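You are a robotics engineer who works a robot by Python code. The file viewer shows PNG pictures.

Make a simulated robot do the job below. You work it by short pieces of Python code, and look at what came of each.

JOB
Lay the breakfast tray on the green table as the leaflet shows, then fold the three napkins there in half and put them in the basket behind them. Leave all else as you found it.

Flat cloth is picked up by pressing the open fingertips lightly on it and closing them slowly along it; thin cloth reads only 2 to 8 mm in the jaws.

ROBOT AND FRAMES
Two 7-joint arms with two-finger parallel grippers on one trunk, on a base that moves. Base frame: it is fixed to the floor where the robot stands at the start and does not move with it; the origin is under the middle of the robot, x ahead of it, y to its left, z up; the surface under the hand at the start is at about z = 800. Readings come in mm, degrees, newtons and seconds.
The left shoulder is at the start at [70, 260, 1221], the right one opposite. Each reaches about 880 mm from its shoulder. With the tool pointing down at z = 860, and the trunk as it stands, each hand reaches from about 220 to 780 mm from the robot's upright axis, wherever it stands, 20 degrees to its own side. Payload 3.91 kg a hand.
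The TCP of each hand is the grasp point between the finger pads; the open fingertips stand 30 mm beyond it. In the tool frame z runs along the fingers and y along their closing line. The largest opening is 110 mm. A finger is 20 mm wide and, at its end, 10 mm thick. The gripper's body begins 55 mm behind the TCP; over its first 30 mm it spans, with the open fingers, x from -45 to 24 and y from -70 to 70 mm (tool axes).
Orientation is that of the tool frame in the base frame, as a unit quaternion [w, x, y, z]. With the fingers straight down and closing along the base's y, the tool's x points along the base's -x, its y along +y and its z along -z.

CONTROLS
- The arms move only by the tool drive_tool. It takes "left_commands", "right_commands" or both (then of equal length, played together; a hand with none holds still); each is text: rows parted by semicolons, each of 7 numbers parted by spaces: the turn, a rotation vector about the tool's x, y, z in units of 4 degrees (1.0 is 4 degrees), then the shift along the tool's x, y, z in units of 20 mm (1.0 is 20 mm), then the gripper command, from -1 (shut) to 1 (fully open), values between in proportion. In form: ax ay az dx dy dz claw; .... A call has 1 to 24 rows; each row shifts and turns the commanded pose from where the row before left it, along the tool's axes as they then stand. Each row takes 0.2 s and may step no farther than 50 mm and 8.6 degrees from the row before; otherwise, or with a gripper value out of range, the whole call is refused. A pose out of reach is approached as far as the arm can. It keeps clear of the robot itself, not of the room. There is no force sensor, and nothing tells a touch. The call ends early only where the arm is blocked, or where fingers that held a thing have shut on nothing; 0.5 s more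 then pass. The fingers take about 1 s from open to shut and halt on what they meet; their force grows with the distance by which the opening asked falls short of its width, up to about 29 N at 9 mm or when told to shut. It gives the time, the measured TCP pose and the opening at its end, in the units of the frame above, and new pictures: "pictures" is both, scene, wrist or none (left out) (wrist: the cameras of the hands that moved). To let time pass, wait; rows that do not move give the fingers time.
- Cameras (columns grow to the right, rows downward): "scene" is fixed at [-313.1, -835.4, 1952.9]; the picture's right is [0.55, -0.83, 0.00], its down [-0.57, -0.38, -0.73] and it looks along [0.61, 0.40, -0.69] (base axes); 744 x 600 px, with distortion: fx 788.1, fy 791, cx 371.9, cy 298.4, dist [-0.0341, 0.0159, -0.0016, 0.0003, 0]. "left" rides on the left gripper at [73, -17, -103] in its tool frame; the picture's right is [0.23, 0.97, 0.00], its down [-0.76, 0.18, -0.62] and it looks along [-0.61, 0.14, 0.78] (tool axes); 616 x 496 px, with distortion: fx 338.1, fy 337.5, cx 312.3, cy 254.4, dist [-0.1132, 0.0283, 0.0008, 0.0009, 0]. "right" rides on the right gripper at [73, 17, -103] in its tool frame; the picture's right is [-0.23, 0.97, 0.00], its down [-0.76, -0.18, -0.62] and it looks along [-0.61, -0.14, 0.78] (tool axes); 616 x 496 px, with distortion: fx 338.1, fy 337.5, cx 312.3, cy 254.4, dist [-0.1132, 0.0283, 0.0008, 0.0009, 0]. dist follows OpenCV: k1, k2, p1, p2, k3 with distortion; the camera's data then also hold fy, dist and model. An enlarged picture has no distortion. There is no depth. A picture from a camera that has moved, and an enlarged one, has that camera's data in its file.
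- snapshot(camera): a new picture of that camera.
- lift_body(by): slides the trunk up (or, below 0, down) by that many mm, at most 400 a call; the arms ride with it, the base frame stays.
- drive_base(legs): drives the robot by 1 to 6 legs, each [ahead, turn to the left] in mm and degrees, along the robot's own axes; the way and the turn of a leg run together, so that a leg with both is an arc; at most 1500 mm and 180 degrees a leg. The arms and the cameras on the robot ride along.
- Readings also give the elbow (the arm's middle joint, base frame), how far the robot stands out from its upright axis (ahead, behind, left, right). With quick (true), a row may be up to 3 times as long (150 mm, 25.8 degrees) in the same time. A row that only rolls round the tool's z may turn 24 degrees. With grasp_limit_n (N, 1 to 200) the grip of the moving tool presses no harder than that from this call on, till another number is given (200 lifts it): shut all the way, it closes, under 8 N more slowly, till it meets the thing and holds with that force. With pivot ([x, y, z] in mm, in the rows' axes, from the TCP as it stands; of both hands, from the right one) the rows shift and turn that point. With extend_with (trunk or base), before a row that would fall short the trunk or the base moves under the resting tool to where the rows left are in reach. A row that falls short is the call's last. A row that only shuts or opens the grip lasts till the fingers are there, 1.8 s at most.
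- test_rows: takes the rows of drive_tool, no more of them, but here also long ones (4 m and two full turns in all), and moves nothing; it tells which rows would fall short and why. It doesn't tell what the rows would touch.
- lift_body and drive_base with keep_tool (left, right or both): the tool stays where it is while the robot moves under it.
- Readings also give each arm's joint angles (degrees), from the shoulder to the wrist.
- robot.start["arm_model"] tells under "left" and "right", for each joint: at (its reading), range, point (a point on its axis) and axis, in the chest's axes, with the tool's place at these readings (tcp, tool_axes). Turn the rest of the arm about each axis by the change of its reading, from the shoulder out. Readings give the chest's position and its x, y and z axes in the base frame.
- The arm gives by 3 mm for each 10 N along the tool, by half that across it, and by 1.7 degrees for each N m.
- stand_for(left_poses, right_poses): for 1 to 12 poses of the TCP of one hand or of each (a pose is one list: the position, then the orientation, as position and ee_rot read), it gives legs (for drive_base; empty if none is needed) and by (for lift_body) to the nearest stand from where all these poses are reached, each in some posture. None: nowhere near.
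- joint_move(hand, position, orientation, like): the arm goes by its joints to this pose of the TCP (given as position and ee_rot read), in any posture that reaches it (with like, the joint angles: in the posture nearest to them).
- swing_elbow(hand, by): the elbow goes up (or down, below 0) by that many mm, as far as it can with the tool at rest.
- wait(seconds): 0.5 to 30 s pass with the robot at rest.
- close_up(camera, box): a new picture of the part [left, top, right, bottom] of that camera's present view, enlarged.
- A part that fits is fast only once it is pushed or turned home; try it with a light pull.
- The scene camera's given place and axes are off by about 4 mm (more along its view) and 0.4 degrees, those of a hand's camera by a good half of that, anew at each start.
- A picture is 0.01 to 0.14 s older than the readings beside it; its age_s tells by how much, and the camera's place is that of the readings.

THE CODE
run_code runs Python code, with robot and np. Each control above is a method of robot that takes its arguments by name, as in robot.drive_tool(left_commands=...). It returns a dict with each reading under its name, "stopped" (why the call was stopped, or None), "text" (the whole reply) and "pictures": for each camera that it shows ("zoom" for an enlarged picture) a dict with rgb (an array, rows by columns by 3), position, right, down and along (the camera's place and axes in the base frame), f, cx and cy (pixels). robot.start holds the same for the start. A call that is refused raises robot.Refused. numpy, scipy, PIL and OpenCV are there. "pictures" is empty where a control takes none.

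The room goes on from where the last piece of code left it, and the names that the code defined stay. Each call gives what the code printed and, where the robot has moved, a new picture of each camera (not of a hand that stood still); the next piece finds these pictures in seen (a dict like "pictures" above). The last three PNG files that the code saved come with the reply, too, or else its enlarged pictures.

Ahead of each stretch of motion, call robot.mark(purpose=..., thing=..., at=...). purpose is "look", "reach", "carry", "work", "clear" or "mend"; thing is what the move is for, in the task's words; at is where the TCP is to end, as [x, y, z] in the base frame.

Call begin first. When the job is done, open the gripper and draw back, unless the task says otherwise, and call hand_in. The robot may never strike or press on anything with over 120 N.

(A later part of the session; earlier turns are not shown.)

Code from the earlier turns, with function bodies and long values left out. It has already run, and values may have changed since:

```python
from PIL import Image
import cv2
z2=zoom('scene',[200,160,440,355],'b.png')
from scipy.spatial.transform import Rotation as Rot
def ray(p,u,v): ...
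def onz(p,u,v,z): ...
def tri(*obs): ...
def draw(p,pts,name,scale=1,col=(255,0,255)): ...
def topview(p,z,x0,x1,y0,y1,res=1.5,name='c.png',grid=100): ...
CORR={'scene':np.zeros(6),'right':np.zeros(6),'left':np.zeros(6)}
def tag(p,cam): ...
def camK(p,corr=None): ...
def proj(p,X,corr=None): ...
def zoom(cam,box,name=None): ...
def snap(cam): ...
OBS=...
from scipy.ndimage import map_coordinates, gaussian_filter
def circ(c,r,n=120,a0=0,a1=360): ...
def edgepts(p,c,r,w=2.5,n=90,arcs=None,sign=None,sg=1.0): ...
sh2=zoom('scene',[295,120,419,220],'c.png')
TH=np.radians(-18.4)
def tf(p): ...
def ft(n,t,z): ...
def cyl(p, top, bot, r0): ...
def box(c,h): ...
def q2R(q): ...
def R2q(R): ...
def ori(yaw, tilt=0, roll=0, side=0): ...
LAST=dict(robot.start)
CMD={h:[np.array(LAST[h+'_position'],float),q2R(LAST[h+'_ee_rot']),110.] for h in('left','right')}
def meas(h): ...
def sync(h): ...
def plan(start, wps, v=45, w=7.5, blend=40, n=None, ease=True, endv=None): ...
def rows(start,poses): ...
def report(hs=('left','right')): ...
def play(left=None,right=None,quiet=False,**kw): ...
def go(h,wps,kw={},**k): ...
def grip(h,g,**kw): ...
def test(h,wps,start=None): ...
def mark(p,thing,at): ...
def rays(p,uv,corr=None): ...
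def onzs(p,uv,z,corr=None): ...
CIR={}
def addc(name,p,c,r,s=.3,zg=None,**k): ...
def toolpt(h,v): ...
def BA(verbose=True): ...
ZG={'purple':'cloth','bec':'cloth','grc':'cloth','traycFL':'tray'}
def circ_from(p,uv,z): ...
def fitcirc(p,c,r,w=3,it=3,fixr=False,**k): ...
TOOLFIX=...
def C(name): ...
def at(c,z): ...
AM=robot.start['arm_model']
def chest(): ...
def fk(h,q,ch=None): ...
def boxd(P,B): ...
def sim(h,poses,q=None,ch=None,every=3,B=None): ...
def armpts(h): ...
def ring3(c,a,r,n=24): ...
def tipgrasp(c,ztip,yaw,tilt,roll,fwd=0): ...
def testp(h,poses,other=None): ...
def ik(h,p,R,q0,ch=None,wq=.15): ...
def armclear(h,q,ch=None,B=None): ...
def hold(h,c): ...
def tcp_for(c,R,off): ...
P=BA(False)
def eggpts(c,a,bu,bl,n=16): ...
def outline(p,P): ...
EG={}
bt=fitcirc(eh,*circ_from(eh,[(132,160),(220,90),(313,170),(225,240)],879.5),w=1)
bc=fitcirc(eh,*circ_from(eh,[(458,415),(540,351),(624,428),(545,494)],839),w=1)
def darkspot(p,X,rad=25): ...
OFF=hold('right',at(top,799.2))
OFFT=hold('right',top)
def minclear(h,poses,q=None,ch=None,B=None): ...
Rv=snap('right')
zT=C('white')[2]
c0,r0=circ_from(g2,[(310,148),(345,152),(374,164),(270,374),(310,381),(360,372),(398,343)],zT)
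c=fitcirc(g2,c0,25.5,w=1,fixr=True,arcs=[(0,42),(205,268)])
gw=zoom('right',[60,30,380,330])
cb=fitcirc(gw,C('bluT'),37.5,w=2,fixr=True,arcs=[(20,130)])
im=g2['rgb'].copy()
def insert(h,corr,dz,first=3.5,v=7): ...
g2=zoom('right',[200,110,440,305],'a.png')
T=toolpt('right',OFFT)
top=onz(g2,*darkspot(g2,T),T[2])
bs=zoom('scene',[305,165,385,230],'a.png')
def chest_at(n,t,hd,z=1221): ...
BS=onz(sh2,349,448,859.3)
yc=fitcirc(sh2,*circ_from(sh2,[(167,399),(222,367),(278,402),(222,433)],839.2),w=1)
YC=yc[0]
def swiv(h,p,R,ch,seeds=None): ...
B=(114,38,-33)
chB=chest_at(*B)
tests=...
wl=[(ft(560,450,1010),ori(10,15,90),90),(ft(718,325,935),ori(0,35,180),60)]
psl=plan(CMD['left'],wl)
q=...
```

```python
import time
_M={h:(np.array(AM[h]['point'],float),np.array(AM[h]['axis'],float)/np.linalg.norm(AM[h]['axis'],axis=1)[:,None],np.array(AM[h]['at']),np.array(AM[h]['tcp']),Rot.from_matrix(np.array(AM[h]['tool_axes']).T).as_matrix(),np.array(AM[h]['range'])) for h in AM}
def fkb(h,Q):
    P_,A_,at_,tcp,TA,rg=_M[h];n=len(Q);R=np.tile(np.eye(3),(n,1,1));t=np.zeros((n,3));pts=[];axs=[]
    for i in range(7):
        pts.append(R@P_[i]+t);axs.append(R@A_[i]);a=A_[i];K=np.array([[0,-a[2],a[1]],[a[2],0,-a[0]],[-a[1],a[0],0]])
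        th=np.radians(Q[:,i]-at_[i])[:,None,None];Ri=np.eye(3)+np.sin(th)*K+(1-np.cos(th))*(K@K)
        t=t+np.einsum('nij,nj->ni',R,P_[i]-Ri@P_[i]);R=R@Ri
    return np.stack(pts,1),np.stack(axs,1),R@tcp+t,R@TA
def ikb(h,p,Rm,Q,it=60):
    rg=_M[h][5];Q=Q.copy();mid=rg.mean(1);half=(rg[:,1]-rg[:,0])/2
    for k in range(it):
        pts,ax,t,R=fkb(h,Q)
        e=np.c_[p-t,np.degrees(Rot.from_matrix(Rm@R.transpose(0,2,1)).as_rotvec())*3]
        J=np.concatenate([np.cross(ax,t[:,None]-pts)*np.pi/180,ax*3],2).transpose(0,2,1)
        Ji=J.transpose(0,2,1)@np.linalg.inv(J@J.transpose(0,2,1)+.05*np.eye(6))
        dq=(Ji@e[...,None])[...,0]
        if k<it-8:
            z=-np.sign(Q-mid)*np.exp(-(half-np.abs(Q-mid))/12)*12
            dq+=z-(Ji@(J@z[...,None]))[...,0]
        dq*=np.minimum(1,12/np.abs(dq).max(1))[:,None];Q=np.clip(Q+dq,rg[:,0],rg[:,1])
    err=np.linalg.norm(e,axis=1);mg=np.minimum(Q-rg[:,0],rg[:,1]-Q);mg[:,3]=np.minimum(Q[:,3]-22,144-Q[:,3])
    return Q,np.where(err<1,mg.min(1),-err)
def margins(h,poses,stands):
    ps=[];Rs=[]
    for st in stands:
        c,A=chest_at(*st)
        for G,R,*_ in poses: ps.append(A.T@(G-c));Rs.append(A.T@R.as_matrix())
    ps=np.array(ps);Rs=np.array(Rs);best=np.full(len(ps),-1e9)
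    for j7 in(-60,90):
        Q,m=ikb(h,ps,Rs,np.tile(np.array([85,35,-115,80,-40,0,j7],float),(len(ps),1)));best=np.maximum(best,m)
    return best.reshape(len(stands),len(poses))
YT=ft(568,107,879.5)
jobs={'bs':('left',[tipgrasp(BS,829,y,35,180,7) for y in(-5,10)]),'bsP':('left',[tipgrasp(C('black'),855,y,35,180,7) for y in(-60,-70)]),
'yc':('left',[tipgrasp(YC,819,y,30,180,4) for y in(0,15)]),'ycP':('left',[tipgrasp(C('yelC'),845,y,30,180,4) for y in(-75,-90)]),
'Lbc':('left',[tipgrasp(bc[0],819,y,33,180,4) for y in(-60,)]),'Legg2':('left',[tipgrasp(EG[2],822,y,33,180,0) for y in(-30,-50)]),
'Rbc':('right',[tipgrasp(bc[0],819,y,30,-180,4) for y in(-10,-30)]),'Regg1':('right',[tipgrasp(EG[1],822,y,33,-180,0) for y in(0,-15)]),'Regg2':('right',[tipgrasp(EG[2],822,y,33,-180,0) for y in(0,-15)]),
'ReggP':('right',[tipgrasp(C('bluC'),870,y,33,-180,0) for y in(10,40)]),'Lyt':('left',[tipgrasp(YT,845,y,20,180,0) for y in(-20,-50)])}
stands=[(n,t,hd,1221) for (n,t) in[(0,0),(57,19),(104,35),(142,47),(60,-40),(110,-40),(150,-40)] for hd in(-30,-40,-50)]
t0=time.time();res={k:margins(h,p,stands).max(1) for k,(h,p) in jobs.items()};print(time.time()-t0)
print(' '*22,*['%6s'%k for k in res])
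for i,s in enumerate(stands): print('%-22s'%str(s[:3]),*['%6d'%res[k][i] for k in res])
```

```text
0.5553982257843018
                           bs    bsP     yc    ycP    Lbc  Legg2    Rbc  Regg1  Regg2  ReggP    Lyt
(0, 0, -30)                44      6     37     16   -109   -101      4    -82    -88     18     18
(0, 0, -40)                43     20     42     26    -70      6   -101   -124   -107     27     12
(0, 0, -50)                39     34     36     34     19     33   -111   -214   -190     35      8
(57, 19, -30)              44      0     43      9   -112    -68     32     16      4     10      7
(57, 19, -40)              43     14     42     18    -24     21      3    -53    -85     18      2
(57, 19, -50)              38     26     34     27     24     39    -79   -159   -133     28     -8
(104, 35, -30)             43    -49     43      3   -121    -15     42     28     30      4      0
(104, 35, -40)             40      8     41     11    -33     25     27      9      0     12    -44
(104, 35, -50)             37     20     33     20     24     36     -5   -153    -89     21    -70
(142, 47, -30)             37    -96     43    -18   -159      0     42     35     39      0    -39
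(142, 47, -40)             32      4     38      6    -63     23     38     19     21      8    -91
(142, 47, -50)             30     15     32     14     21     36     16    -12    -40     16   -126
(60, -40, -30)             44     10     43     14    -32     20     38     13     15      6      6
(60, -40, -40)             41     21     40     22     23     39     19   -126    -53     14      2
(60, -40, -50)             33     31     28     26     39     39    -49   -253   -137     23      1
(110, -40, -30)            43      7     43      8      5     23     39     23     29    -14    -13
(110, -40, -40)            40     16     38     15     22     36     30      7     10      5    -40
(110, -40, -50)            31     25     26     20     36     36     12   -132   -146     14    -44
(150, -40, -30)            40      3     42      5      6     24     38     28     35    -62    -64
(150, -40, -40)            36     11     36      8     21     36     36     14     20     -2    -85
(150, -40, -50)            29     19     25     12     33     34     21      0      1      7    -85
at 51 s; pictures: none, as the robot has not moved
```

```python
wl=[(ft(560,455,1010),ori(10,15,90),90),(ft(722,335,935),ori(0,35,180),60)]
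psl=plan(CMD['left'],wl,w=8);r=testp('left',psl);q=sim('left',psl,every=50)
for hd in np.linspace(18.4,-46,9):
    ch=chest_at(0,0,hd);q,e=ik('left',psl[-1][0],psl[-1][1],q,ch);print(round(hd),'%.1f'%e,np.round(q).astype(int),tf(fk('left',q,ch)[0][3]),{k:int(v) for k,v in armclear('left',q,ch).items()})
p0,R0_,_=CMD['right'];d=R0_.apply([0,0,1])
wr=[(p0-d*25+[0,0,30],None,56,25),(ft(450,-260,955),ori(55,25,-180),76,30)]
psr=plan([p0,R0_,56],wr);r2=testp('right',psr);minclear('right',psr)
assert 'every row' in r['text'] and 'every row' in r2['text']
mark('clear','white shaker',wr[-1][0])
grip('right',56,quiet=True)
play(right=psr)
mark('reach','black shaker',tipgrasp(BS,829,0,35,180,7)[0])
play(left=psl)
```

```text
24 every row is in reach
0 [ 415.3  546.6 1058.9] e0.0 [ 122   38 -130   88  -72   25  131] elb [ 175.  561. 1370.] {'elb': 619, 'fore': 422, 'j5': 415, 'j6': 397, 'hand': 353}
26 [722. 335. 935.] e0.0 [  99   -2 -147   50  -21   12  -32] elb [ 352.  357. 1251.] {'elb': 326, 'fore': 131, 'j5': 140, 'j6': 94, 'hand': 74}
18 0.0 [  99   -2 -147   50  -21   12  -32] [ 352.1  357.2 1251.5] {'elb': 326, 'fore': 131, 'j5': 140, 'j6': 94, 'hand': 74}
10 0.0 [ 103   10 -147   66  -22    3  -31] [ 378.   385.4 1281.8] {'elb': 329, 'fore': 132, 'j5': 141, 'j6': 94, 'hand': 74}
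2 0.0 [ 107   23 -147   77  -24   -5  -32] [ 400.6  410.1 1298.3] {'elb': 333, 'fore': 132, 'j5': 141, 'j6': 94, 'hand': 74}
-6 0.0 [ 110   37 -147   87  -26  -11  -34] [ 418.3  434.  1303.7] {'elb': 337, 'fore': 133, 'j5': 142, 'j6': 93, 'hand': 74}
-14 0.0 [ 114   52 -147   95  -30  -17  -38] [ 428.4  457.9 1297.4] {'elb': 344, 'fore': 134, 'j5': 143, 'j6': 93, 'hand': 74}
-22 0.0 [ 120   68 -147  100  -36  -21  -43] [ 427.7  480.9 1275.6] {'elb': 354, 'fore': 137, 'j5': 145, 'j6': 91, 'hand': 74}
-30 0.0 [ 132   89 -147  104  -48  -26  -52] [ 410.7  499.9 1219.6] {'elb': 362, 'fore': 142, 'j5': 146, 'j6': 90, 'hand': 74}
-38 0.0 [ 151  116 -132  104  -77  -37  -67] [ 388.3  471.  1083.8] {'elb': 327, 'fore': 152, 'j5': 153, 'j6': 89, 'hand': 74}
-46 0.0 [ 139  126 -112  105  -81  -36  -73] [ 380.8  443.5 1062.6] {'elb': 312, 'fore': 155, 'j5': 153, 'j6': 90, 'hand': 74}
6 every row is in reach
clear {'elb': 339, 'fore': 244, 'j5': 232, 'j6': 232, 'hand': 172} ikerr 0.0 q [ 103   89 -110  143  -61  -13  -76]
right ntz [ 450.3 -260.8  955.5] err [ 0.3 -0.8  0.5] rot err 0.14 grip 76.4 elbow [ 303.9 -571.3 1218. ] J [100.4, 88.8, -107.3, 143.4, -61.4, -12.4, -76.0]
left ntz [721.7 334.6 934.7] err [-0.3 -0.4 -0.3] rot err 0.21 grip 60.0 elbow [ 347.8  377.  1227. ] J [93.7, 2.0, -126.3, 47.2, -34.9, 5.6, -49.7]
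at 60 s; pictures: scene, right, left
```

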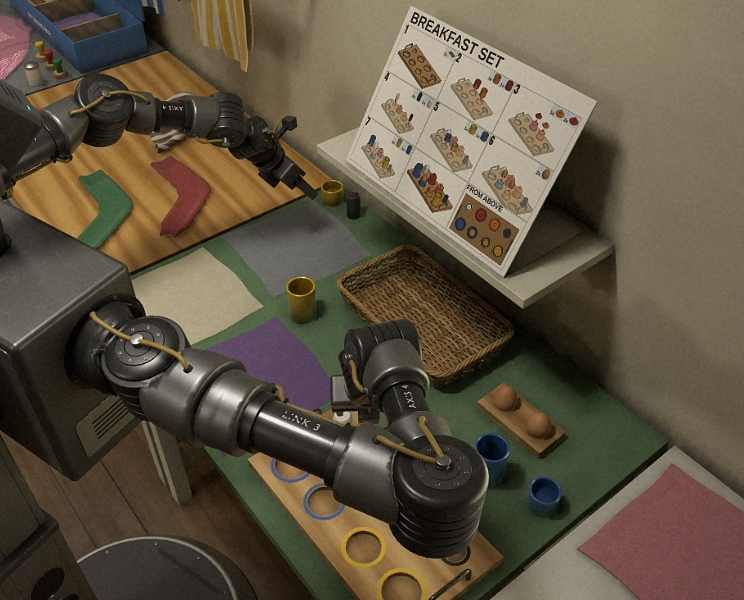

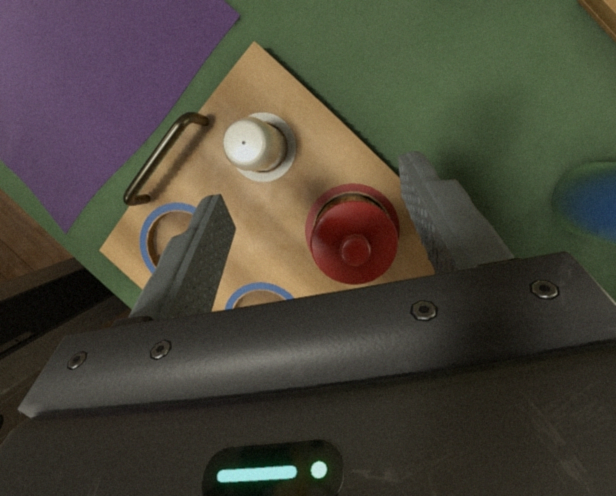

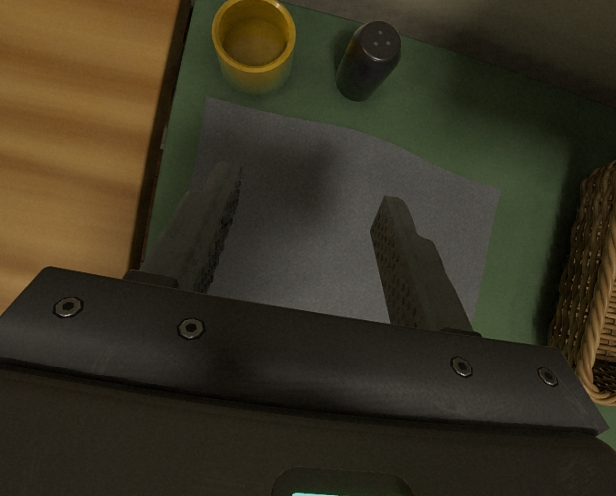

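```python
L1=snap('left');S4=snap('scene')
la1=zoom('left',[190,0,420,130],'a.png')
lf1=zoom('left',[170,140,274,224]);lf2=zoom('left',[345,180,449,264])
tp=[toolpt('left',[x,y,30]) for x in(-10,10) for y in(-30.6,30.6)]
def bright(p,gain=2.2,name=None,pts=None):
    q=dict(p);q['rgb']=np.clip((p['rgb']/255.)**.75*255*gain/1.4,0,255).astype('uint8')
    if pts is not None: draw(q,pts,name)
    elif name: Image.fromarray(q['rgb']).save(name)
    return q
bright(lf1,3,'b.png',tp);bright(lf2,3,'c.png',tp)
print(proj(lf1,tp),proj(lf2,tp))
```

```text
[[ 410.3  363.9]
 [1144.1  508.9]
 [ 435.5  128.4]
 [1228.1  299.2]] [[-618.4  128.7]
 [ 128.2  276.1]
 [-592.7 -111. ]
 [ 213.7   62.8]]
at 60 s; pictures: a.png, b.png, c.png
```

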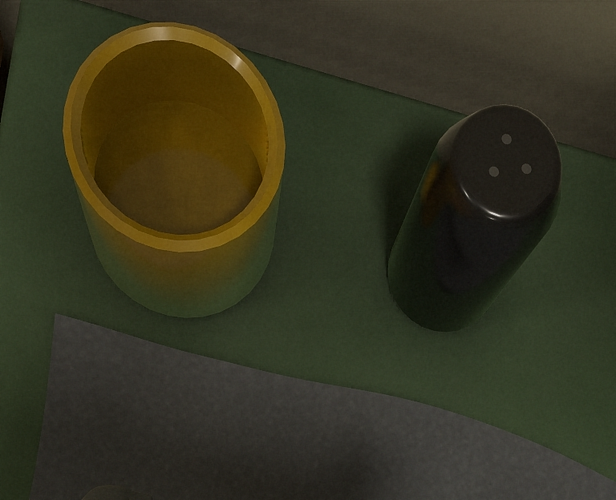

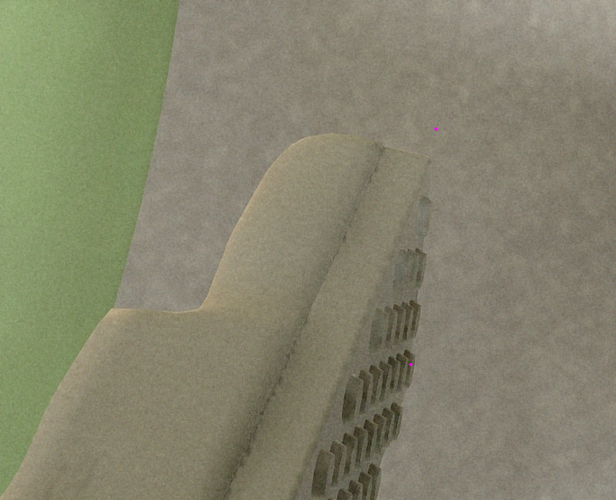

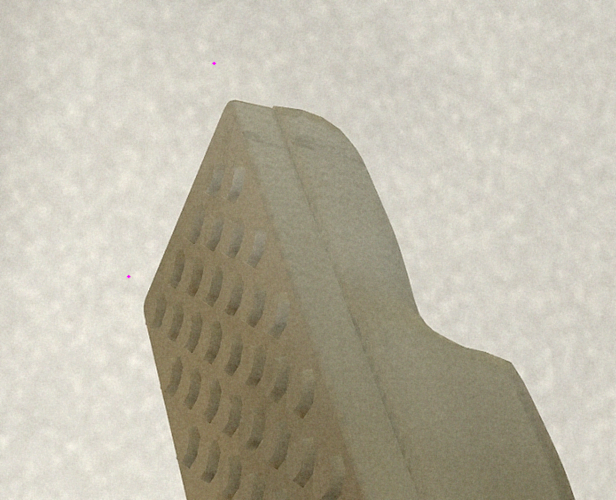

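```python
TOOLFIX+=[(lf1,431,156,toolpt('left',[10,-30.6,30]),4),(lf2,231,98,toolpt('left',[10,30.6,30]),4),(lf2,143,306,toolpt('left',[-10,30.6,30]),4)]
OBS['bshake']=[(la1,509.2,159.7,1),(bs,448.5,275.3,1.5)]
OBS['g1']=[(la1,55,313,1),(bs,84,320,2)];OBS['g4']=[(L1,500,189,1),(z2,531,295,1.5)];ZG.update(g1='cloth',g4='cloth')
addc('ycup',la1,*circ_from(la1,[(81,135),(168,40),(268,145),(180,235)],839.2),w=1)
addc('ycup',bs,*circ_from(bs,[(164,203),(250,150),(339,200),(250,252)],839.2),w=1)
P=BA(False);print({k:np.round(v,2).tolist() for k,v in CORR.items()})
for n in('bshake','g1','g4','bec','sock1','purple'): print(n,tf(P[n]),[np.round(proj(p,P[n])[0]-[u,v],1).tolist() for p,u,v,s_ in OBS[n]])
print(tf(C('ycup')),CIR['ycup']['x'][3],tf(C('black')),tf(C('white')))
print([np.round(proj(p,X)[0]-[u,v],1).tolist() for p,u,v,X,s_ in TOOLFIX])
def base(legs,**k):
    r=robot.drive_base(legs=legs,**k);LAST.update(r)
    for h in('left','right'): sync(h)
    x,y,hd=LAST['robot x, y, heading'];print('stopped',r['stopped'],'base',tf([x,y,0]),hd+18.4,'chest',tf(LAST['chest position']));report();return r
mark('reach','black shaker',tipgrasp(BS,829,0,35,180,7)[0])
r=base([[0,-63]],keep_tool='left')
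print(r['text'])
```

```text
ycup left [844.8 382.6 839.2] 22.88 e 0.05 89 90
ycup scene [846.5 385.6 839.2] 22.47 e 0.06 87 89
{'scene': [-0.32, 0.07, 0.01, 0.11, 2.03, 2.52], 'right': [-0.29, 0.23, 0.15, -0.06, 1.33, 3.8], 'left': [-0.2, -0.01, -0.15, 0.27, -1.47, 3.6]}
bshake [849.6 305.  859.6] [[0.1, -0.1], [-0.3, 0.3]]
g1 [811.  413.3 800.1] [[0.0, -0.0], [-0.2, -0.0]]
g4 [793.7 164.9 800. ] [[-0.0, 0.4], [0.5, -0.8]]
bec [510.4 423.1 800.4] [[-0.2, 0.7], [-0.5, 0.9]]
sock1 [452.2 516.7 802. ] [[0.1, -0.2], [0.4, -0.3]]
purple [ 508.5 -112.6  800.1] [[-1.1, 0.2], [-0.7, -2.8], [0.0, -0.5]]
[844.2 382.7 841.2] 22.36968775547833 [ 447.1 -487.4  818.2] [ 446.5 -196.4  818.1]
[[-4.1, -5.9], [-2.0, -8.6], [-17.3, -2.5], [-7.8, -3.2], [3.9, 0.1], [-1.6, -4.2], [-2.1, 2.5]]
stopped None base [ 2.3 -1.5  0. ] -44.4 chest [   0.    0. 1221.]
left ntz [720.1 339.  935. ] err [0. 0. 0.] rot err 0.00 grip 60.0 elbow [ 375.3  474.7 1122. ] J [122.5, 120.1, -113.1, 106.4, -66.8, -30.5, -67.8]
right ntz [ -24.3 -519.7  955.2] err [0. 0. 0.] rot err 0.00 grip 76.4 elbow [-367.8 -532.3 1215. ] J [72.2, 88.8, -78.7, 143.3, -62.1, -12.4, -75.8]
clock: 69.5
left_position: [790.3, 94.4, 935.0]
left_ee_rot: [0.049, 0.942, -0.152, 0.297]
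left_grip_width: 60.0
left_joint angles: [122.5, 120.1, -113.1, 106.4, -66.8, -30.5, -67.8]
left_elbow: [506.0, 332.0, 1122.0]
right_position: [-187.1, -485.5, 955.2]
right_ee_rot: [0.049, 0.951, -0.223, 0.211]
right_grip_width: 76.4
right_joint angles: [72.2, 88.8, -78.7, 143.3, -62.1, -12.4, -75.8]
right_elbow: [-517.0, -389.0, 1215.0]
trunk travel left (down, up): [-731.0, 209.0]
robot x, y, heading: [1.7, -2.1, -62.8]
stands out: [390.0, 280.0, 790.0, 710.0]
chest position: [-0.0, -0.0, 1221.0]
chest axes: [[0.459, -0.8884, 0.0], [0.8884, 0.459, 0.0], [0.0001, 0.0, 1.0]]
at 70 s; pictures: scene, right, left
```

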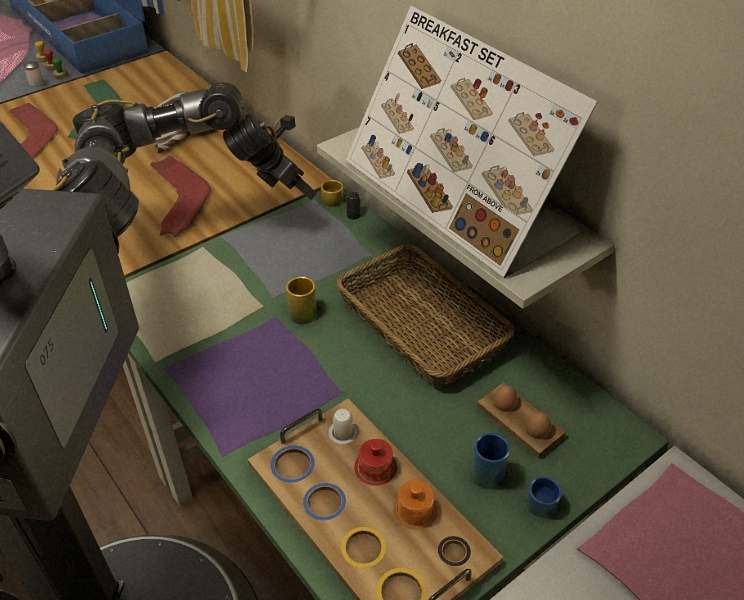

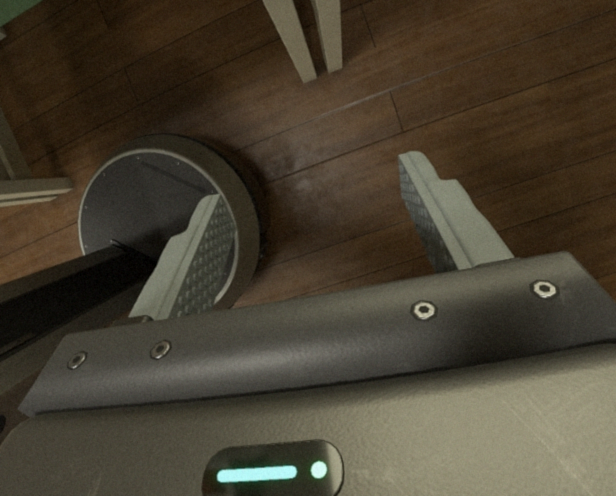

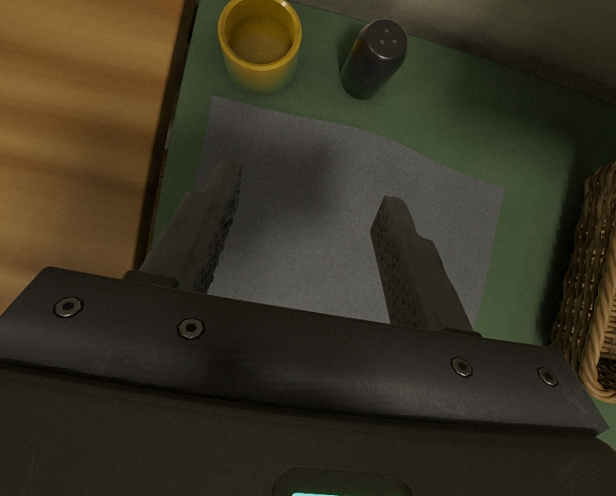

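```python
S5=snap('scene');napS=zoom('scene',[110,180,400,470]);trayS=zoom('scene',[235,385,515,600])
la2=zoom('left',[190,0,420,130])
def spots(p,X,rad=32):
    u,v=proj(p,X)[0];im=gaussian_filter(p['rgb'].astype(float).sum(2),1);u0,v0=int(u),int(v)
    w=im[v0-rad:v0+rad+1,u0-rad:u0+rad+1];hp=w-gaussian_filter(im,8)[v0-rad:v0+rad+1,u0-rad:u0+rad+1]
    from scipy.ndimage import label,center_of_mass,sum as nsum
    lab,n=label(hp>hp.max()*.45);sz=nsum(hp,lab,range(1,n+1));idx=np.argsort(sz)[::-1][:3]+1
    cs=np.array(center_of_mass(hp,lab,idx));return cs[:,1].mean()+u0-rad,cs[:,0].mean()+v0-rad,np.round(np.sort(sz)[::-1][:4])
u,v,sz=spots(la2,P['bshake']);BS=onz(la2,u,v,859.6);print(u,v,sz,tf(BS))
yc=fitcirc(la2,C('ycup'),22.4,w=2);print(tf(yc[0]),yc[1:3])
G,RG,d=tipgrasp(BS,829.5,0,35,180,7)
ps=plan(CMD['left'],[(G-d*55,RG,52,35),(G,RG,52,22)],blend=20);r=testp('left',ps);m=minclear('left',ps)
assert 'every row' in r['text'] and min(m.values())>25 and np.linalg.norm(BS-P['bshake'])<3
mark('reach','black shaker',G)
play(left=ps)
g2=zoom('left',[200,110,440,305],'a.png')
u,v,sz=spots(g2,BS,45);print(u,v,sz,tf(onz(g2,u,v,859.6)))
```

```text
525.3313621226129 153.92924388796013 [4377. 4332. 4205.] [850.5 305.7 859.6]
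[845.1 383.6 841.2] (np.float64(22.429684229226773), 0.035597858715071595)
7 every row is in reach
clear {'elb': 208, 'fore': 68, 'j5': 56, 'j6': 50, 'hand': 67} ikerr 0.0 q [ 113   91 -147   79  -27  -14  -58]
left ntz [839.7 306.2 854.8] err [-0.6  0.5  0.7] rot err 0.30 grip 51.1 elbow [ 510.9  393.4 1202. ] J [113.8, 90.7, -147.8, 78.7, -27.4, -13.4, -57.6]
283.44057648251714 274.90593112028284 [5337.  179.   32.] [848.7 308.2 859.6]
at 71 s; pictures: scene, left, a.png
```

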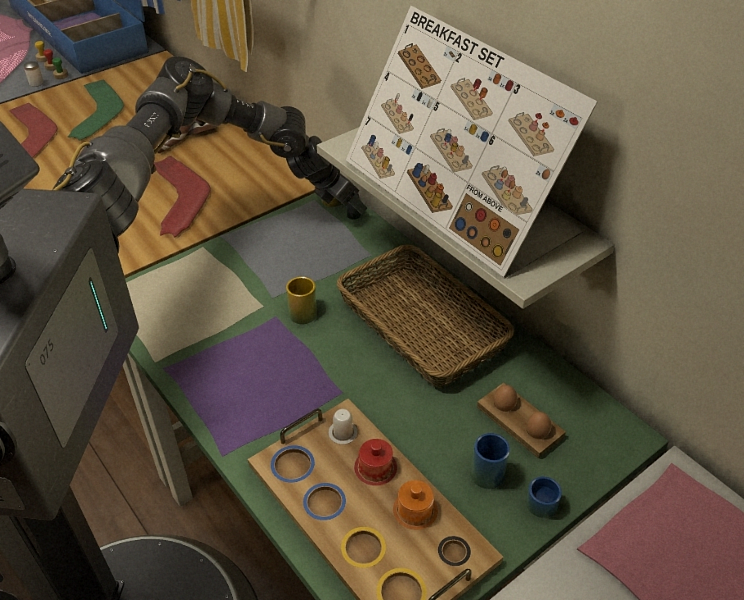

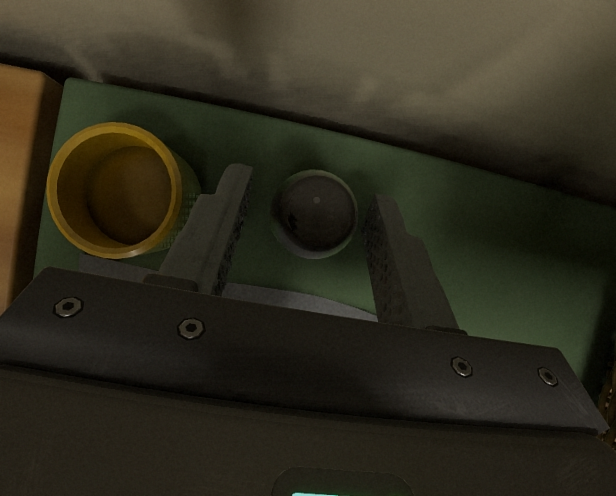

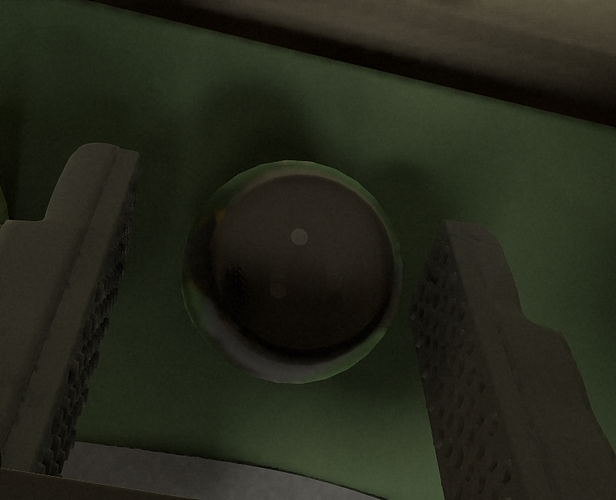

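```python
ycA=zoom('left',[30,105,220,275]);addc('ycup',ycA,C('ycup'),22.4,s=.4,w=2)
grip('left',0,grasp_limit_n=15)
g2=zoom('left',[200,110,440,305]);bq=bright(g2,2.5)
c=fitcirc(bq,at(BS,849.5),17,w=1.5,fixr=True,arcs=[(-70,35),(110,215)]);print(tf(c[0]),c[2])
draw(bq,circ(c[0],17,30),'a.png')
OFF=hold('left',at(c[0],799.6));OFFT=hold('left',at(c[0],859.6));print(OFF)
h=C('black');R2=ori(-60,35,180);p0=CMD['left'][0]
wps=[(p0+ft(-12,3,35),None,0,28),(ft(700,325,935),ori(-15,35,180),0),(ft(595,220,950),ori(-40,35,180),0),(ft(550,-100,952),ori(-55,35,180),0),(tcp_for(at(h,897),R2,OFF),R2,0),(tcp_for(at(h,826),R2,OFF),R2,0,28)]
ps=plan(CMD['left'],wps,blend=45);r=testp('left',ps);m=minclear('left',ps);q=sim('left',ps,every=3)
LEAF=np.array([[703,800],[-295,135],[1100,1450]]);minclear('left',ps,B=LEAF)
for p,R,g_ in ps[-8:]: print(tf(p+R.apply(OFF)))
```

```text
ycup left [844.7 383.5 841.2] 22.45 e 0.04 89 90
left ntz [839.7 306.  854.1] err [-0.5  0.3  0. ] rot err 0.28 grip 32.9 elbow [ 510.9  393.4 1202. ] J [113.4, 90.6, -147.6, 78.9, -27.1, -14.1, -57.5]
[850.1 306.2 849.5] 0.05114420944011755
[-22.8   0.1  50.6]
24 every row is in reach
clear {'elb': 129, 'fore': 72, 'j5': 60, 'j6': 58, 'hand': 38} ikerr 0.0 q [  98  -10 -136   75  -36  -15  -15]
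0 [835.8 306.8 867.2] e0.0 [ 120   94 -147   81  -33  -16  -61] elb [ 499.  406. 1194.] {'elb': 228, 'fore': 72, 'j5': 60, 'j6': 58, 'hand': 81}
3 [735.2 320.3 922.3] e0.0 [ 130  120 -118  102  -65  -26  -83] elb [ 383.  465. 1103.] {'elb': 331, 'fore': 149, 'j5': 144, 'j6': 90, 'hand': 74}
6 [630.6 255.6 944.9] e0.0 [ 124  128 -109  125  -74  -18  -85] elb [ 331.  481. 1094.] {'elb': 379, 'fore': 183, 'j5': 192, 'j6': 123, 'hand': 49}
9 [583.2 136.4 950.5] e0.0 [ 128  116 -123  140  -71  -23  -69] elb [ 403.  461. 1119.] {'elb': 319, 'fore': 151, 'j5': 140, 'j6': 130, 'hand': 51}
12 [564.6   4.  951.3] e0.0 [ 124   78 -145  143  -45  -39  -48] elb [ 555.  334. 1254.] {'elb': 167, 'fore': 131, 'j5': 125, 'j6': 147, 'hand': 69}
15 [ 541.9 -127.7  952. ] e0.0 [ 116   44 -143  136  -37  -41  -29] elb [ 597.  132. 1324.] {'elb': 145, 'fore': 143, 'j5': 136, 'j6': 149, 'hand': 92}
18 [ 505.4 -256.3  951.8] e0.0 [ 114   19 -139  122  -38  -34  -12] elb [ 550.  -25. 1350.] {'elb': 190, 'fore': 190, 'j5': 185, 'j6': 179, 'hand': 128}
21 [ 468.7 -385.   951.6] e0.0 [ 111    3 -134  102  -39  -22   -9] elb [ 487. -118. 1338.] {'elb': 221, 'fore': 232, 'j5': 230, 'j6': 213, 'hand': 171}
24 [ 442.  -478.4  918. ] e0.0 [ 103   -9 -134   78  -38  -13  -14] elb [ 435. -177. 1284.] {'elb': 224, 'fore': 250, 'j5': 253, 'j6': 240, 'hand': 220}
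26 [ 442.  -478.4  880.5] e0.0 [  98  -10 -136   75  -36  -15  -15] elb [ 433. -182. 1254.] {'elb': 207, 'fore': 238, 'j5': 248, 'j6': 243, 'hand': 233}
clear {'elb': 42, 'fore': 57, 'j5': 128, 'j6': 129, 'hand': 73} ikerr 0.0 q [  98  -10 -136   75  -36  -15  -15]
[ 498.6 -307.9  897.2]
[ 486.3 -350.9  897.2]
[ 473.9 -393.8  897.1]
[ 461.6 -436.7  897.1]
[ 449.8 -477.9  889.1]
[ 447.1 -487.4  863.4]
[ 447.1 -487.4  835.7]
[ 447.1 -487.4  826. ]
at 73 s; pictures: scene, left, a.png
```

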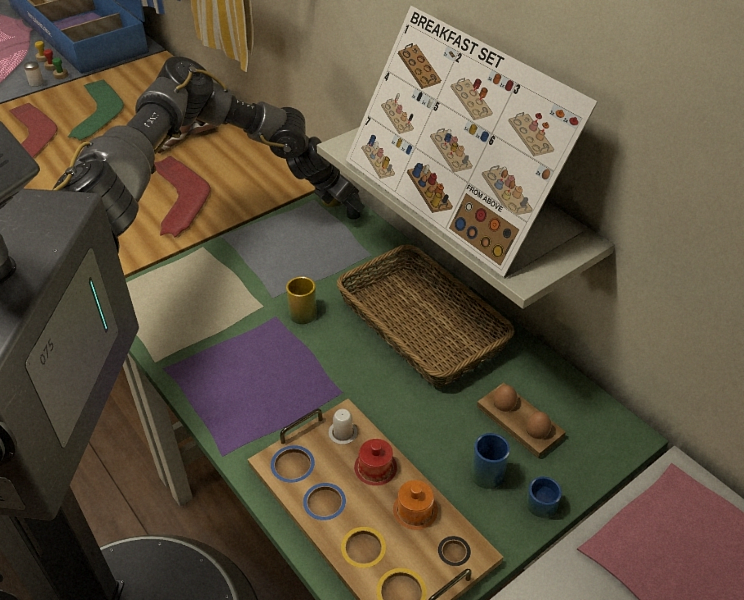

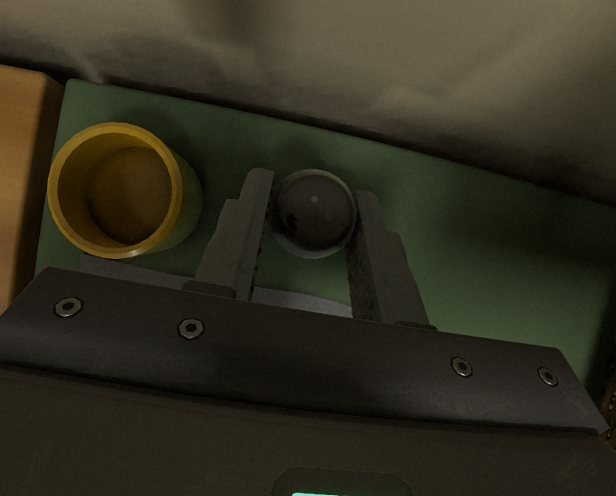

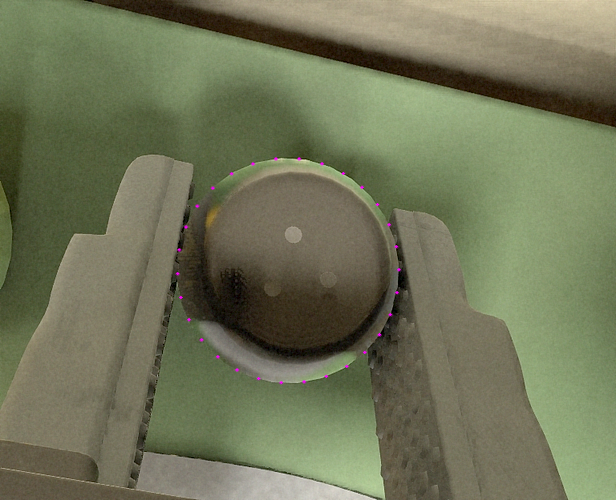

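```python
mark('carry','black shaker',tcp_for(at(h,809),R2,OFF))
play(left=ps)
g2=zoom('left',[200,110,440,305],'a.png')
Lv=snap('left')
sj=zoom('scene',[400,490,500,580],'b.png')
```

```text
left ntz [ 440.6 -478.3  880.4] err [-1.4  0.2 -0.1] rot err 0.25 grip 32.9 elbow [ 473.  -154.6 1190. ] J [86.9, -1.8, -110.8, 72.7, -50.6, -26.9, -34.4]
at 79 s; pictures: scene, left, a.png, b.png
```

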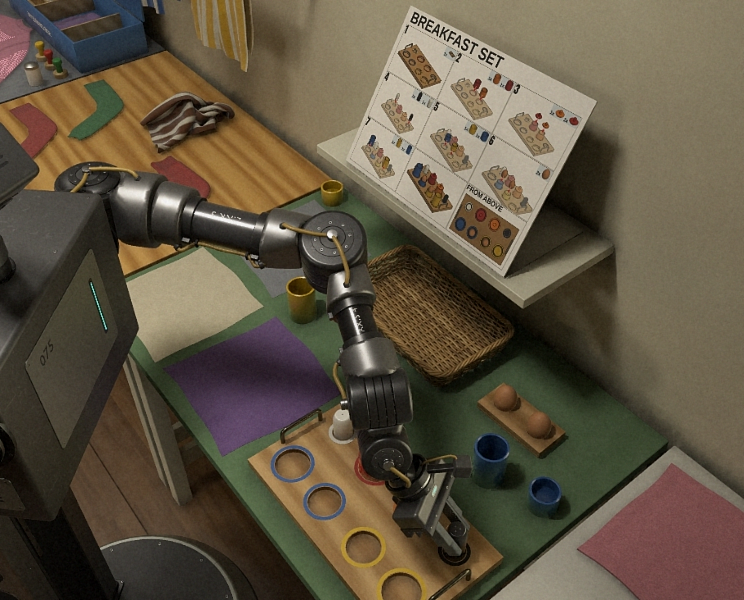

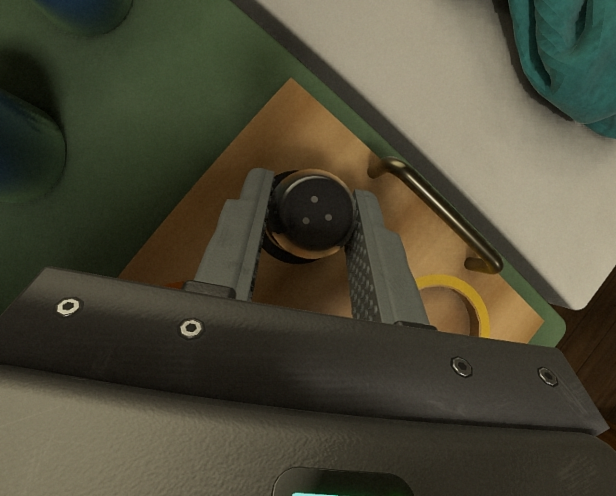

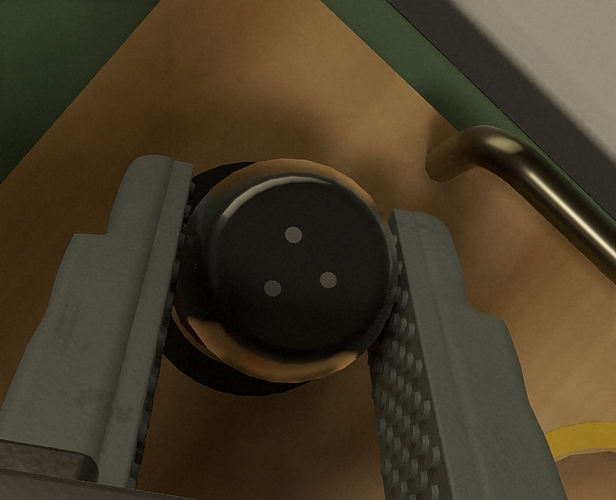

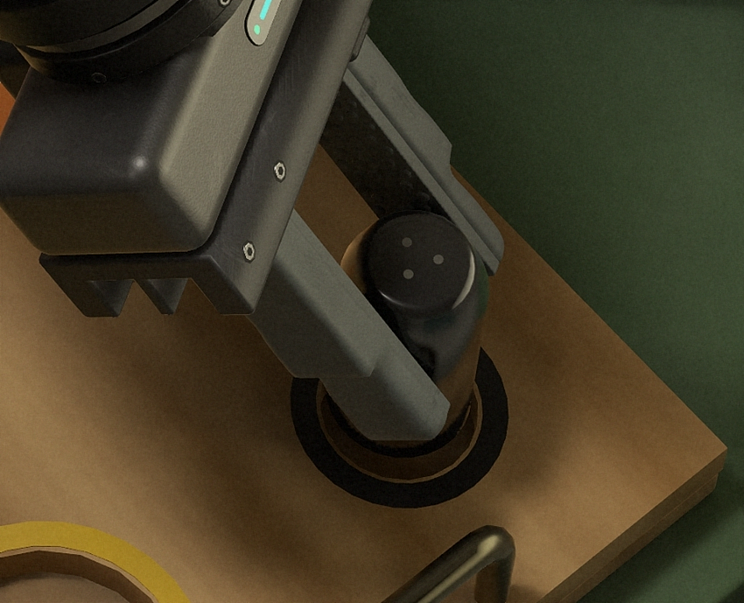

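```python
zT=C('black')[2]
c0,r0=circ_from(g2,[(195,176),(220,165),(245,161),(166,357),(200,383),(250,395),(300,385)],zT);print(tf(c0),r0)
c=fitcirc(g2,c0,25.5,w=1,fixr=True,arcs=[(-68,-42),(62,135)]);print('ring by hand cam',tf(c[0]),c[2],len(c[3]),'map',tf(C('black')))
T=toolpt('left',OFFT);u,v,sz=spots(g2,T,45);top=onz(g2,u,v,T[2]);print('top',tf(top),tf(T),'bottom',tf(toolpt('left',OFF)),sz)
print('scene top',tf(onz(sj,417.8,258.5,T[2])),'tri',tf(tri((sj,417.8,258.5),(g2,u,v))[0]),tri((sj,417.8,258.5),(g2,u,v))[1])
cs=fitcirc(sj,C('black'),25.5,w=1.5,fixr=True,arcs=[(150,340)]);print('ring by scene',tf(cs[0]),cs[2])
gy=zoom('left',[380,230,560,370]);cy=fitcirc(gy,C('yelT'),37.5,w=3,fixr=True,arcs=[(-110,-10)]);print(tf(cy[0]),tf(C('yelT')),cy[2])
im=g2['rgb'].copy()
for u_,v_ in c[3]: cv2.circle(im,(int(u_),int(v_)),2,(255,0,255),-1)
Image.fromarray(im).save('a.png')
```

```text
[ 447.4 -488.   818.2] 25.63702954637928
ring by hand cam [ 447.4 -487.7  818.2] 0.061143541105021626 25 map [ 447.1 -487.4  818.2]
top [ 446.7 -487.8  885.9] [ 445.9 -487.2  885.9] bottom [ 445.8 -487.1  825.9] [14529. 13354.  9996.]
scene top [ 446.3 -487.6  885.9] tri [ 446.5 -487.7  885.8] [0.2, 0.2]
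ring by scene [ 447.4 -487.5  818.2] 0.047770428379561025
[ 339.4 -487.9  818. ] [ 340.1 -487.4  818. ] 0.08446232265501408
at 79 s; pictures: a.png
```

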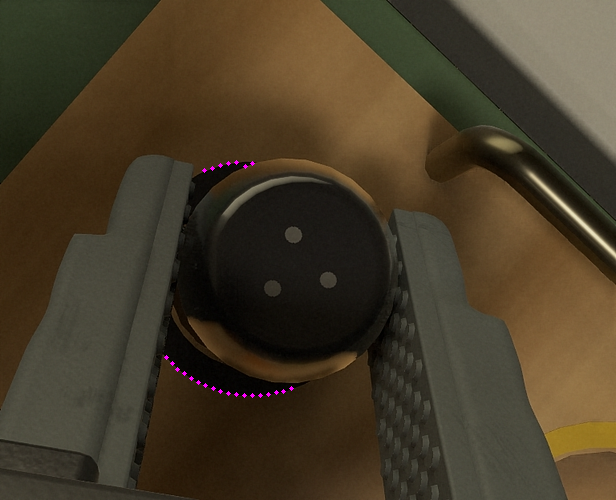

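```python
insert('left',ft(1.0,0,0),825.9-808.6)
sj=zoom('scene',[400,490,500,580],'b.png')
g2=zoom('left',[200,110,440,305])
T=toolpt('left',OFFT);u,v,sz=spots(g2,T,45);print('top',tf(onz(g2,u,v,T[2])),tf(T))
```

```text
left ntz [ 441.7 -478.3  864.2] err [-0.8 -0.1  1.1] rot err 0.22 grip 32.9 elbow [ 470.8 -154.3 1178. ] J [85.3, -2.1, -111.8, 71.2, -48.5, -27.3, -35.7]
went down 16.2 of 17.3 side [ 0.1 -0.1  0. ]
top [ 447.6 -488.   869.7] [ 447.  -487.3  869.7]
at 81 s; pictures: scene, left, b.png
```

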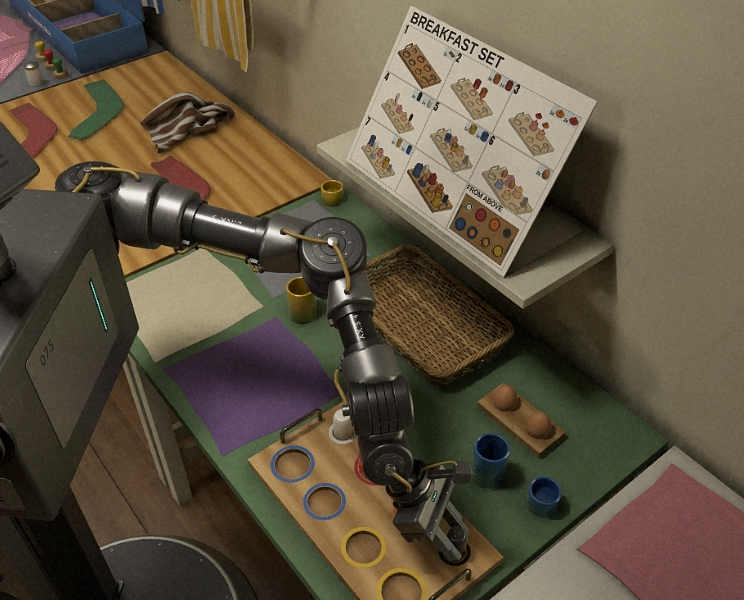

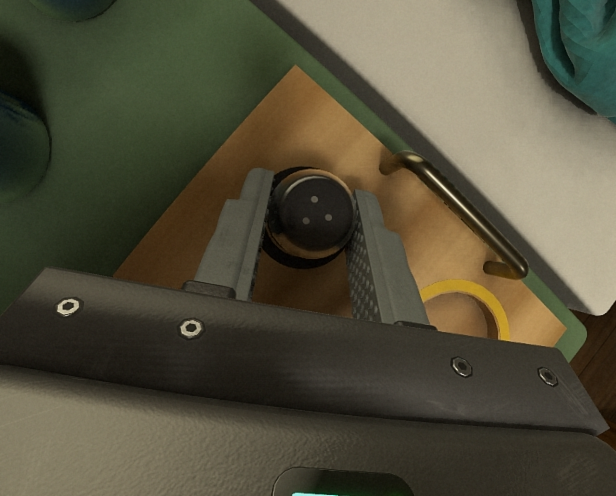

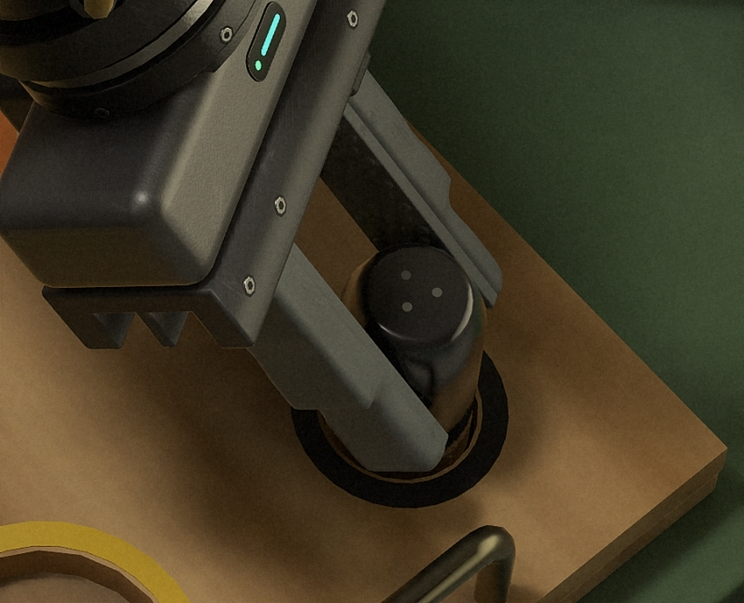

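```python
YC=ft(844.7,383.5,841.2)
G,RG,d=tipgrasp(YC,820.5,3,30,180,5)
p0,R0_,_=CMD['left'];d0=R0_.apply([0,0,1])
wps=[(p0-d0*20+[0,0,52],None,56,30),(ft(535,-130,945),ori(-55,32,180),74),(ft(595,235,945),ori(-40,30,180),74),(ft(705,350,930),ori(-12,30,180),74),(G-d*50,RG,74),(G,RG,74,22)]
ps=plan([p0,R0_,56],wps,blend=45,v=48);r=testp('left',ps);m=minclear('left',ps);m2=minclear('left',ps,B=LEAF)
assert 'every row' in r['text'] and min(m.values())>25 and min(m2.values())>25
print(len(ps))
mark('clear','black shaker',wps[0][0])
grip('left',56,quiet=True)
mark('reach','yellow egg cup',G)
play(left=ps)
g2=zoom('left',[180,100,450,318],'a.png')
c=fitcirc(g2,YC,22.4,w=2);print(tf(c[0]),c[1:3])
```

```text
24 every row is in reach
clear {'elb': 66, 'fore': 103, 'j5': 115, 'j6': 115, 'hand': 42} ikerr 0.0 q [ 104   92 -140   68  -30   -2  -61]
clear {'elb': 34, 'fore': 46, 'j5': 132, 'j6': 149, 'hand': 73} ikerr 0.0 q [ 104   92 -140   68  -30   -2  -61]
27
left ntz [834.3 383.5 846.2] err [-0.4  0.6 -0.3] rot err 0.30 grip 75.0 elbow [ 502.7  402.3 1200. ] J [99.1, 92.3, -135.6, 67.9, -29.0, -1.9, -60.3]
[845.  382.4 841.2] (np.float64(22.173143213514344), 0.17608686251476158)
at 88 s; pictures: scene, left, a.png
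```

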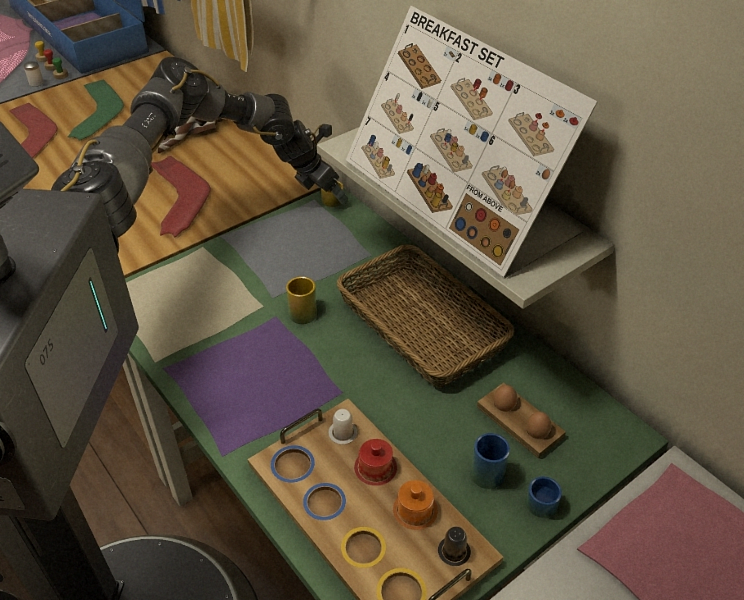

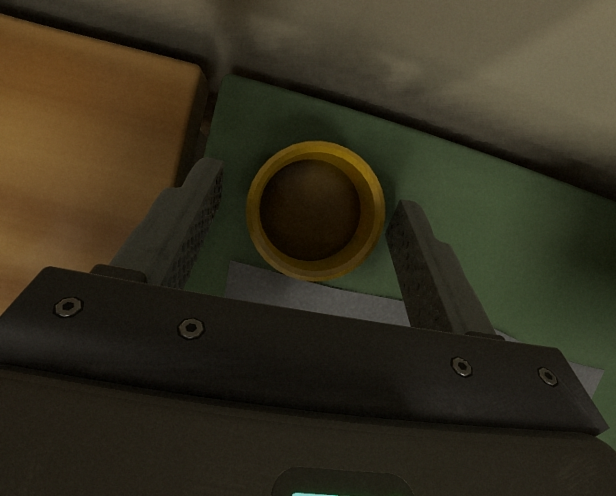

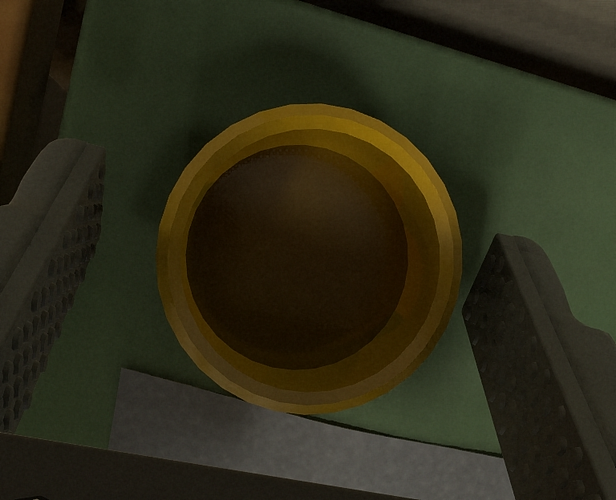

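```python
for z in(816,818,820):
    c=fitcirc(g2,at(YC,z),22.4,w=1.5);print(z,tf(c[0]),c[1:3])
grip('left',0,grasp_limit_n=15)
assert 49<LAST['left_grip_width']<55
g2=zoom('left',[180,100,450,318],'a.png')
c=fitcirc(g2,at(YC,840.2),26.5,w=1.2,sign=[-1,0,0]);print(tf(c[0]),c[1:3])
OFF=hold('left',at(c[0],799.6));OFFT=hold('left',c[0]);print(OFF)
h=C('yelC');R2=ori(-75,30,180);p0=CMD['left'][0]
wps=[(p0+ft(-12,0,35),None,0,28),(ft(700,345,932),ori(-15,30,180),0),(ft(595,225,945),ori(-42,30,180),0),(ft(500,-60,945),ori(-65,30,180),0),(tcp_for(at(h,890),R2,OFF),R2,0),(tcp_for(at(h,826),R2,OFF),R2,0,28)]
ps=plan(CMD['left'],wps,blend=45,v=48);r=testp('left',ps);m=minclear('left',ps);m2=minclear('left',ps,B=LEAF)
for p,R,g_ in ps[-11:]: print(tf(p+R.apply(OFF)))
assert 'every row' in r['text'] and min(m.values())>25 and min(m2.values())>25
mark('carry','yellow egg cup',tcp_for(at(h,809),R2,OFF))
play(left=ps)
g2=zoom('left',[180,100,450,318],'a.png')
Lv=snap('left')
sj=zoom('scene',[310,490,420,590],'b.png')
```

```text
816 [844.9 382.4 816. ] (np.float64(22.92262336311103), 0.04434038433519483)
818 [845.  382.6 818. ] (np.float64(22.620647175172024), 0.0485398860448214)
820 [845.  382.8 820. ] (np.float64(22.319796479818674), 0.04517804549423765)
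left ntz [833.8 382.8 846.7] err [-0.9 -0.2  0.2] rot err 0.24 grip 52.4 elbow [ 502.4  403.2 1200. ] J [99.1, 92.6, -135.3, 68.1, -29.1, -1.8, -61.0]
[844.2 383.2 840.2] (np.float64(26.74047280982075), 0.051424146390925074)
[-14.5   0.   46. ]
24 left hand would fall short: row 12, 13, 14, 15, 16, 17, 18, 19, 20, 21, 22, 23, 24 (row 12: joint 4 at its end (1 is at the shoulder); short by 8.0 mm and 1.0 degrees; another posture of the arm reaches the last pose; with extend_with the robot looks for a place from which the rows are in reach)
clear {'elb': 131, 'fore': 128, 'j5': 118, 'j6': 115, 'hand': 42} ikerr 21.1 q [ 109  -16 -145  104  -24  -23   -7]
clear {'elb': 40, 'fore': 64, 'j5': 135, 'j6': 155, 'hand': 82} ikerr 21.1 q [ 109  -16 -145  104  -24  -23   -7]
[496.9 -82.7 897.5]
[ 476.1 -125.3  896.5]
[ 454.7 -167.5  895.5]
[ 433.3 -209.8  894.5]
[ 411.9 -252.   893.5]
[ 390.5 -294.3  892.4]
[ 369.1 -336.5  891.4]
[ 347.8 -378.5  888.2]
[ 339.9 -393.9  863.2]
[ 339.8 -394.1  835.6]
[ 339.8 -394.1  826. ]
Traceback (most recent call last):
  File "code59", line 13, in <module>
    assert 'every row' in r['text'] and min(m.values())>25 and min(m2.values())>25
           ^^^^^^^^^^^^^^^^^^^^^^^^^^^^^^^^^^^^^^^^^^^^^^^^^^^^^^^^^^^^^^^^^^^^^^^
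AssertionError
at 90 s; pictures: scene, left, a.png
```

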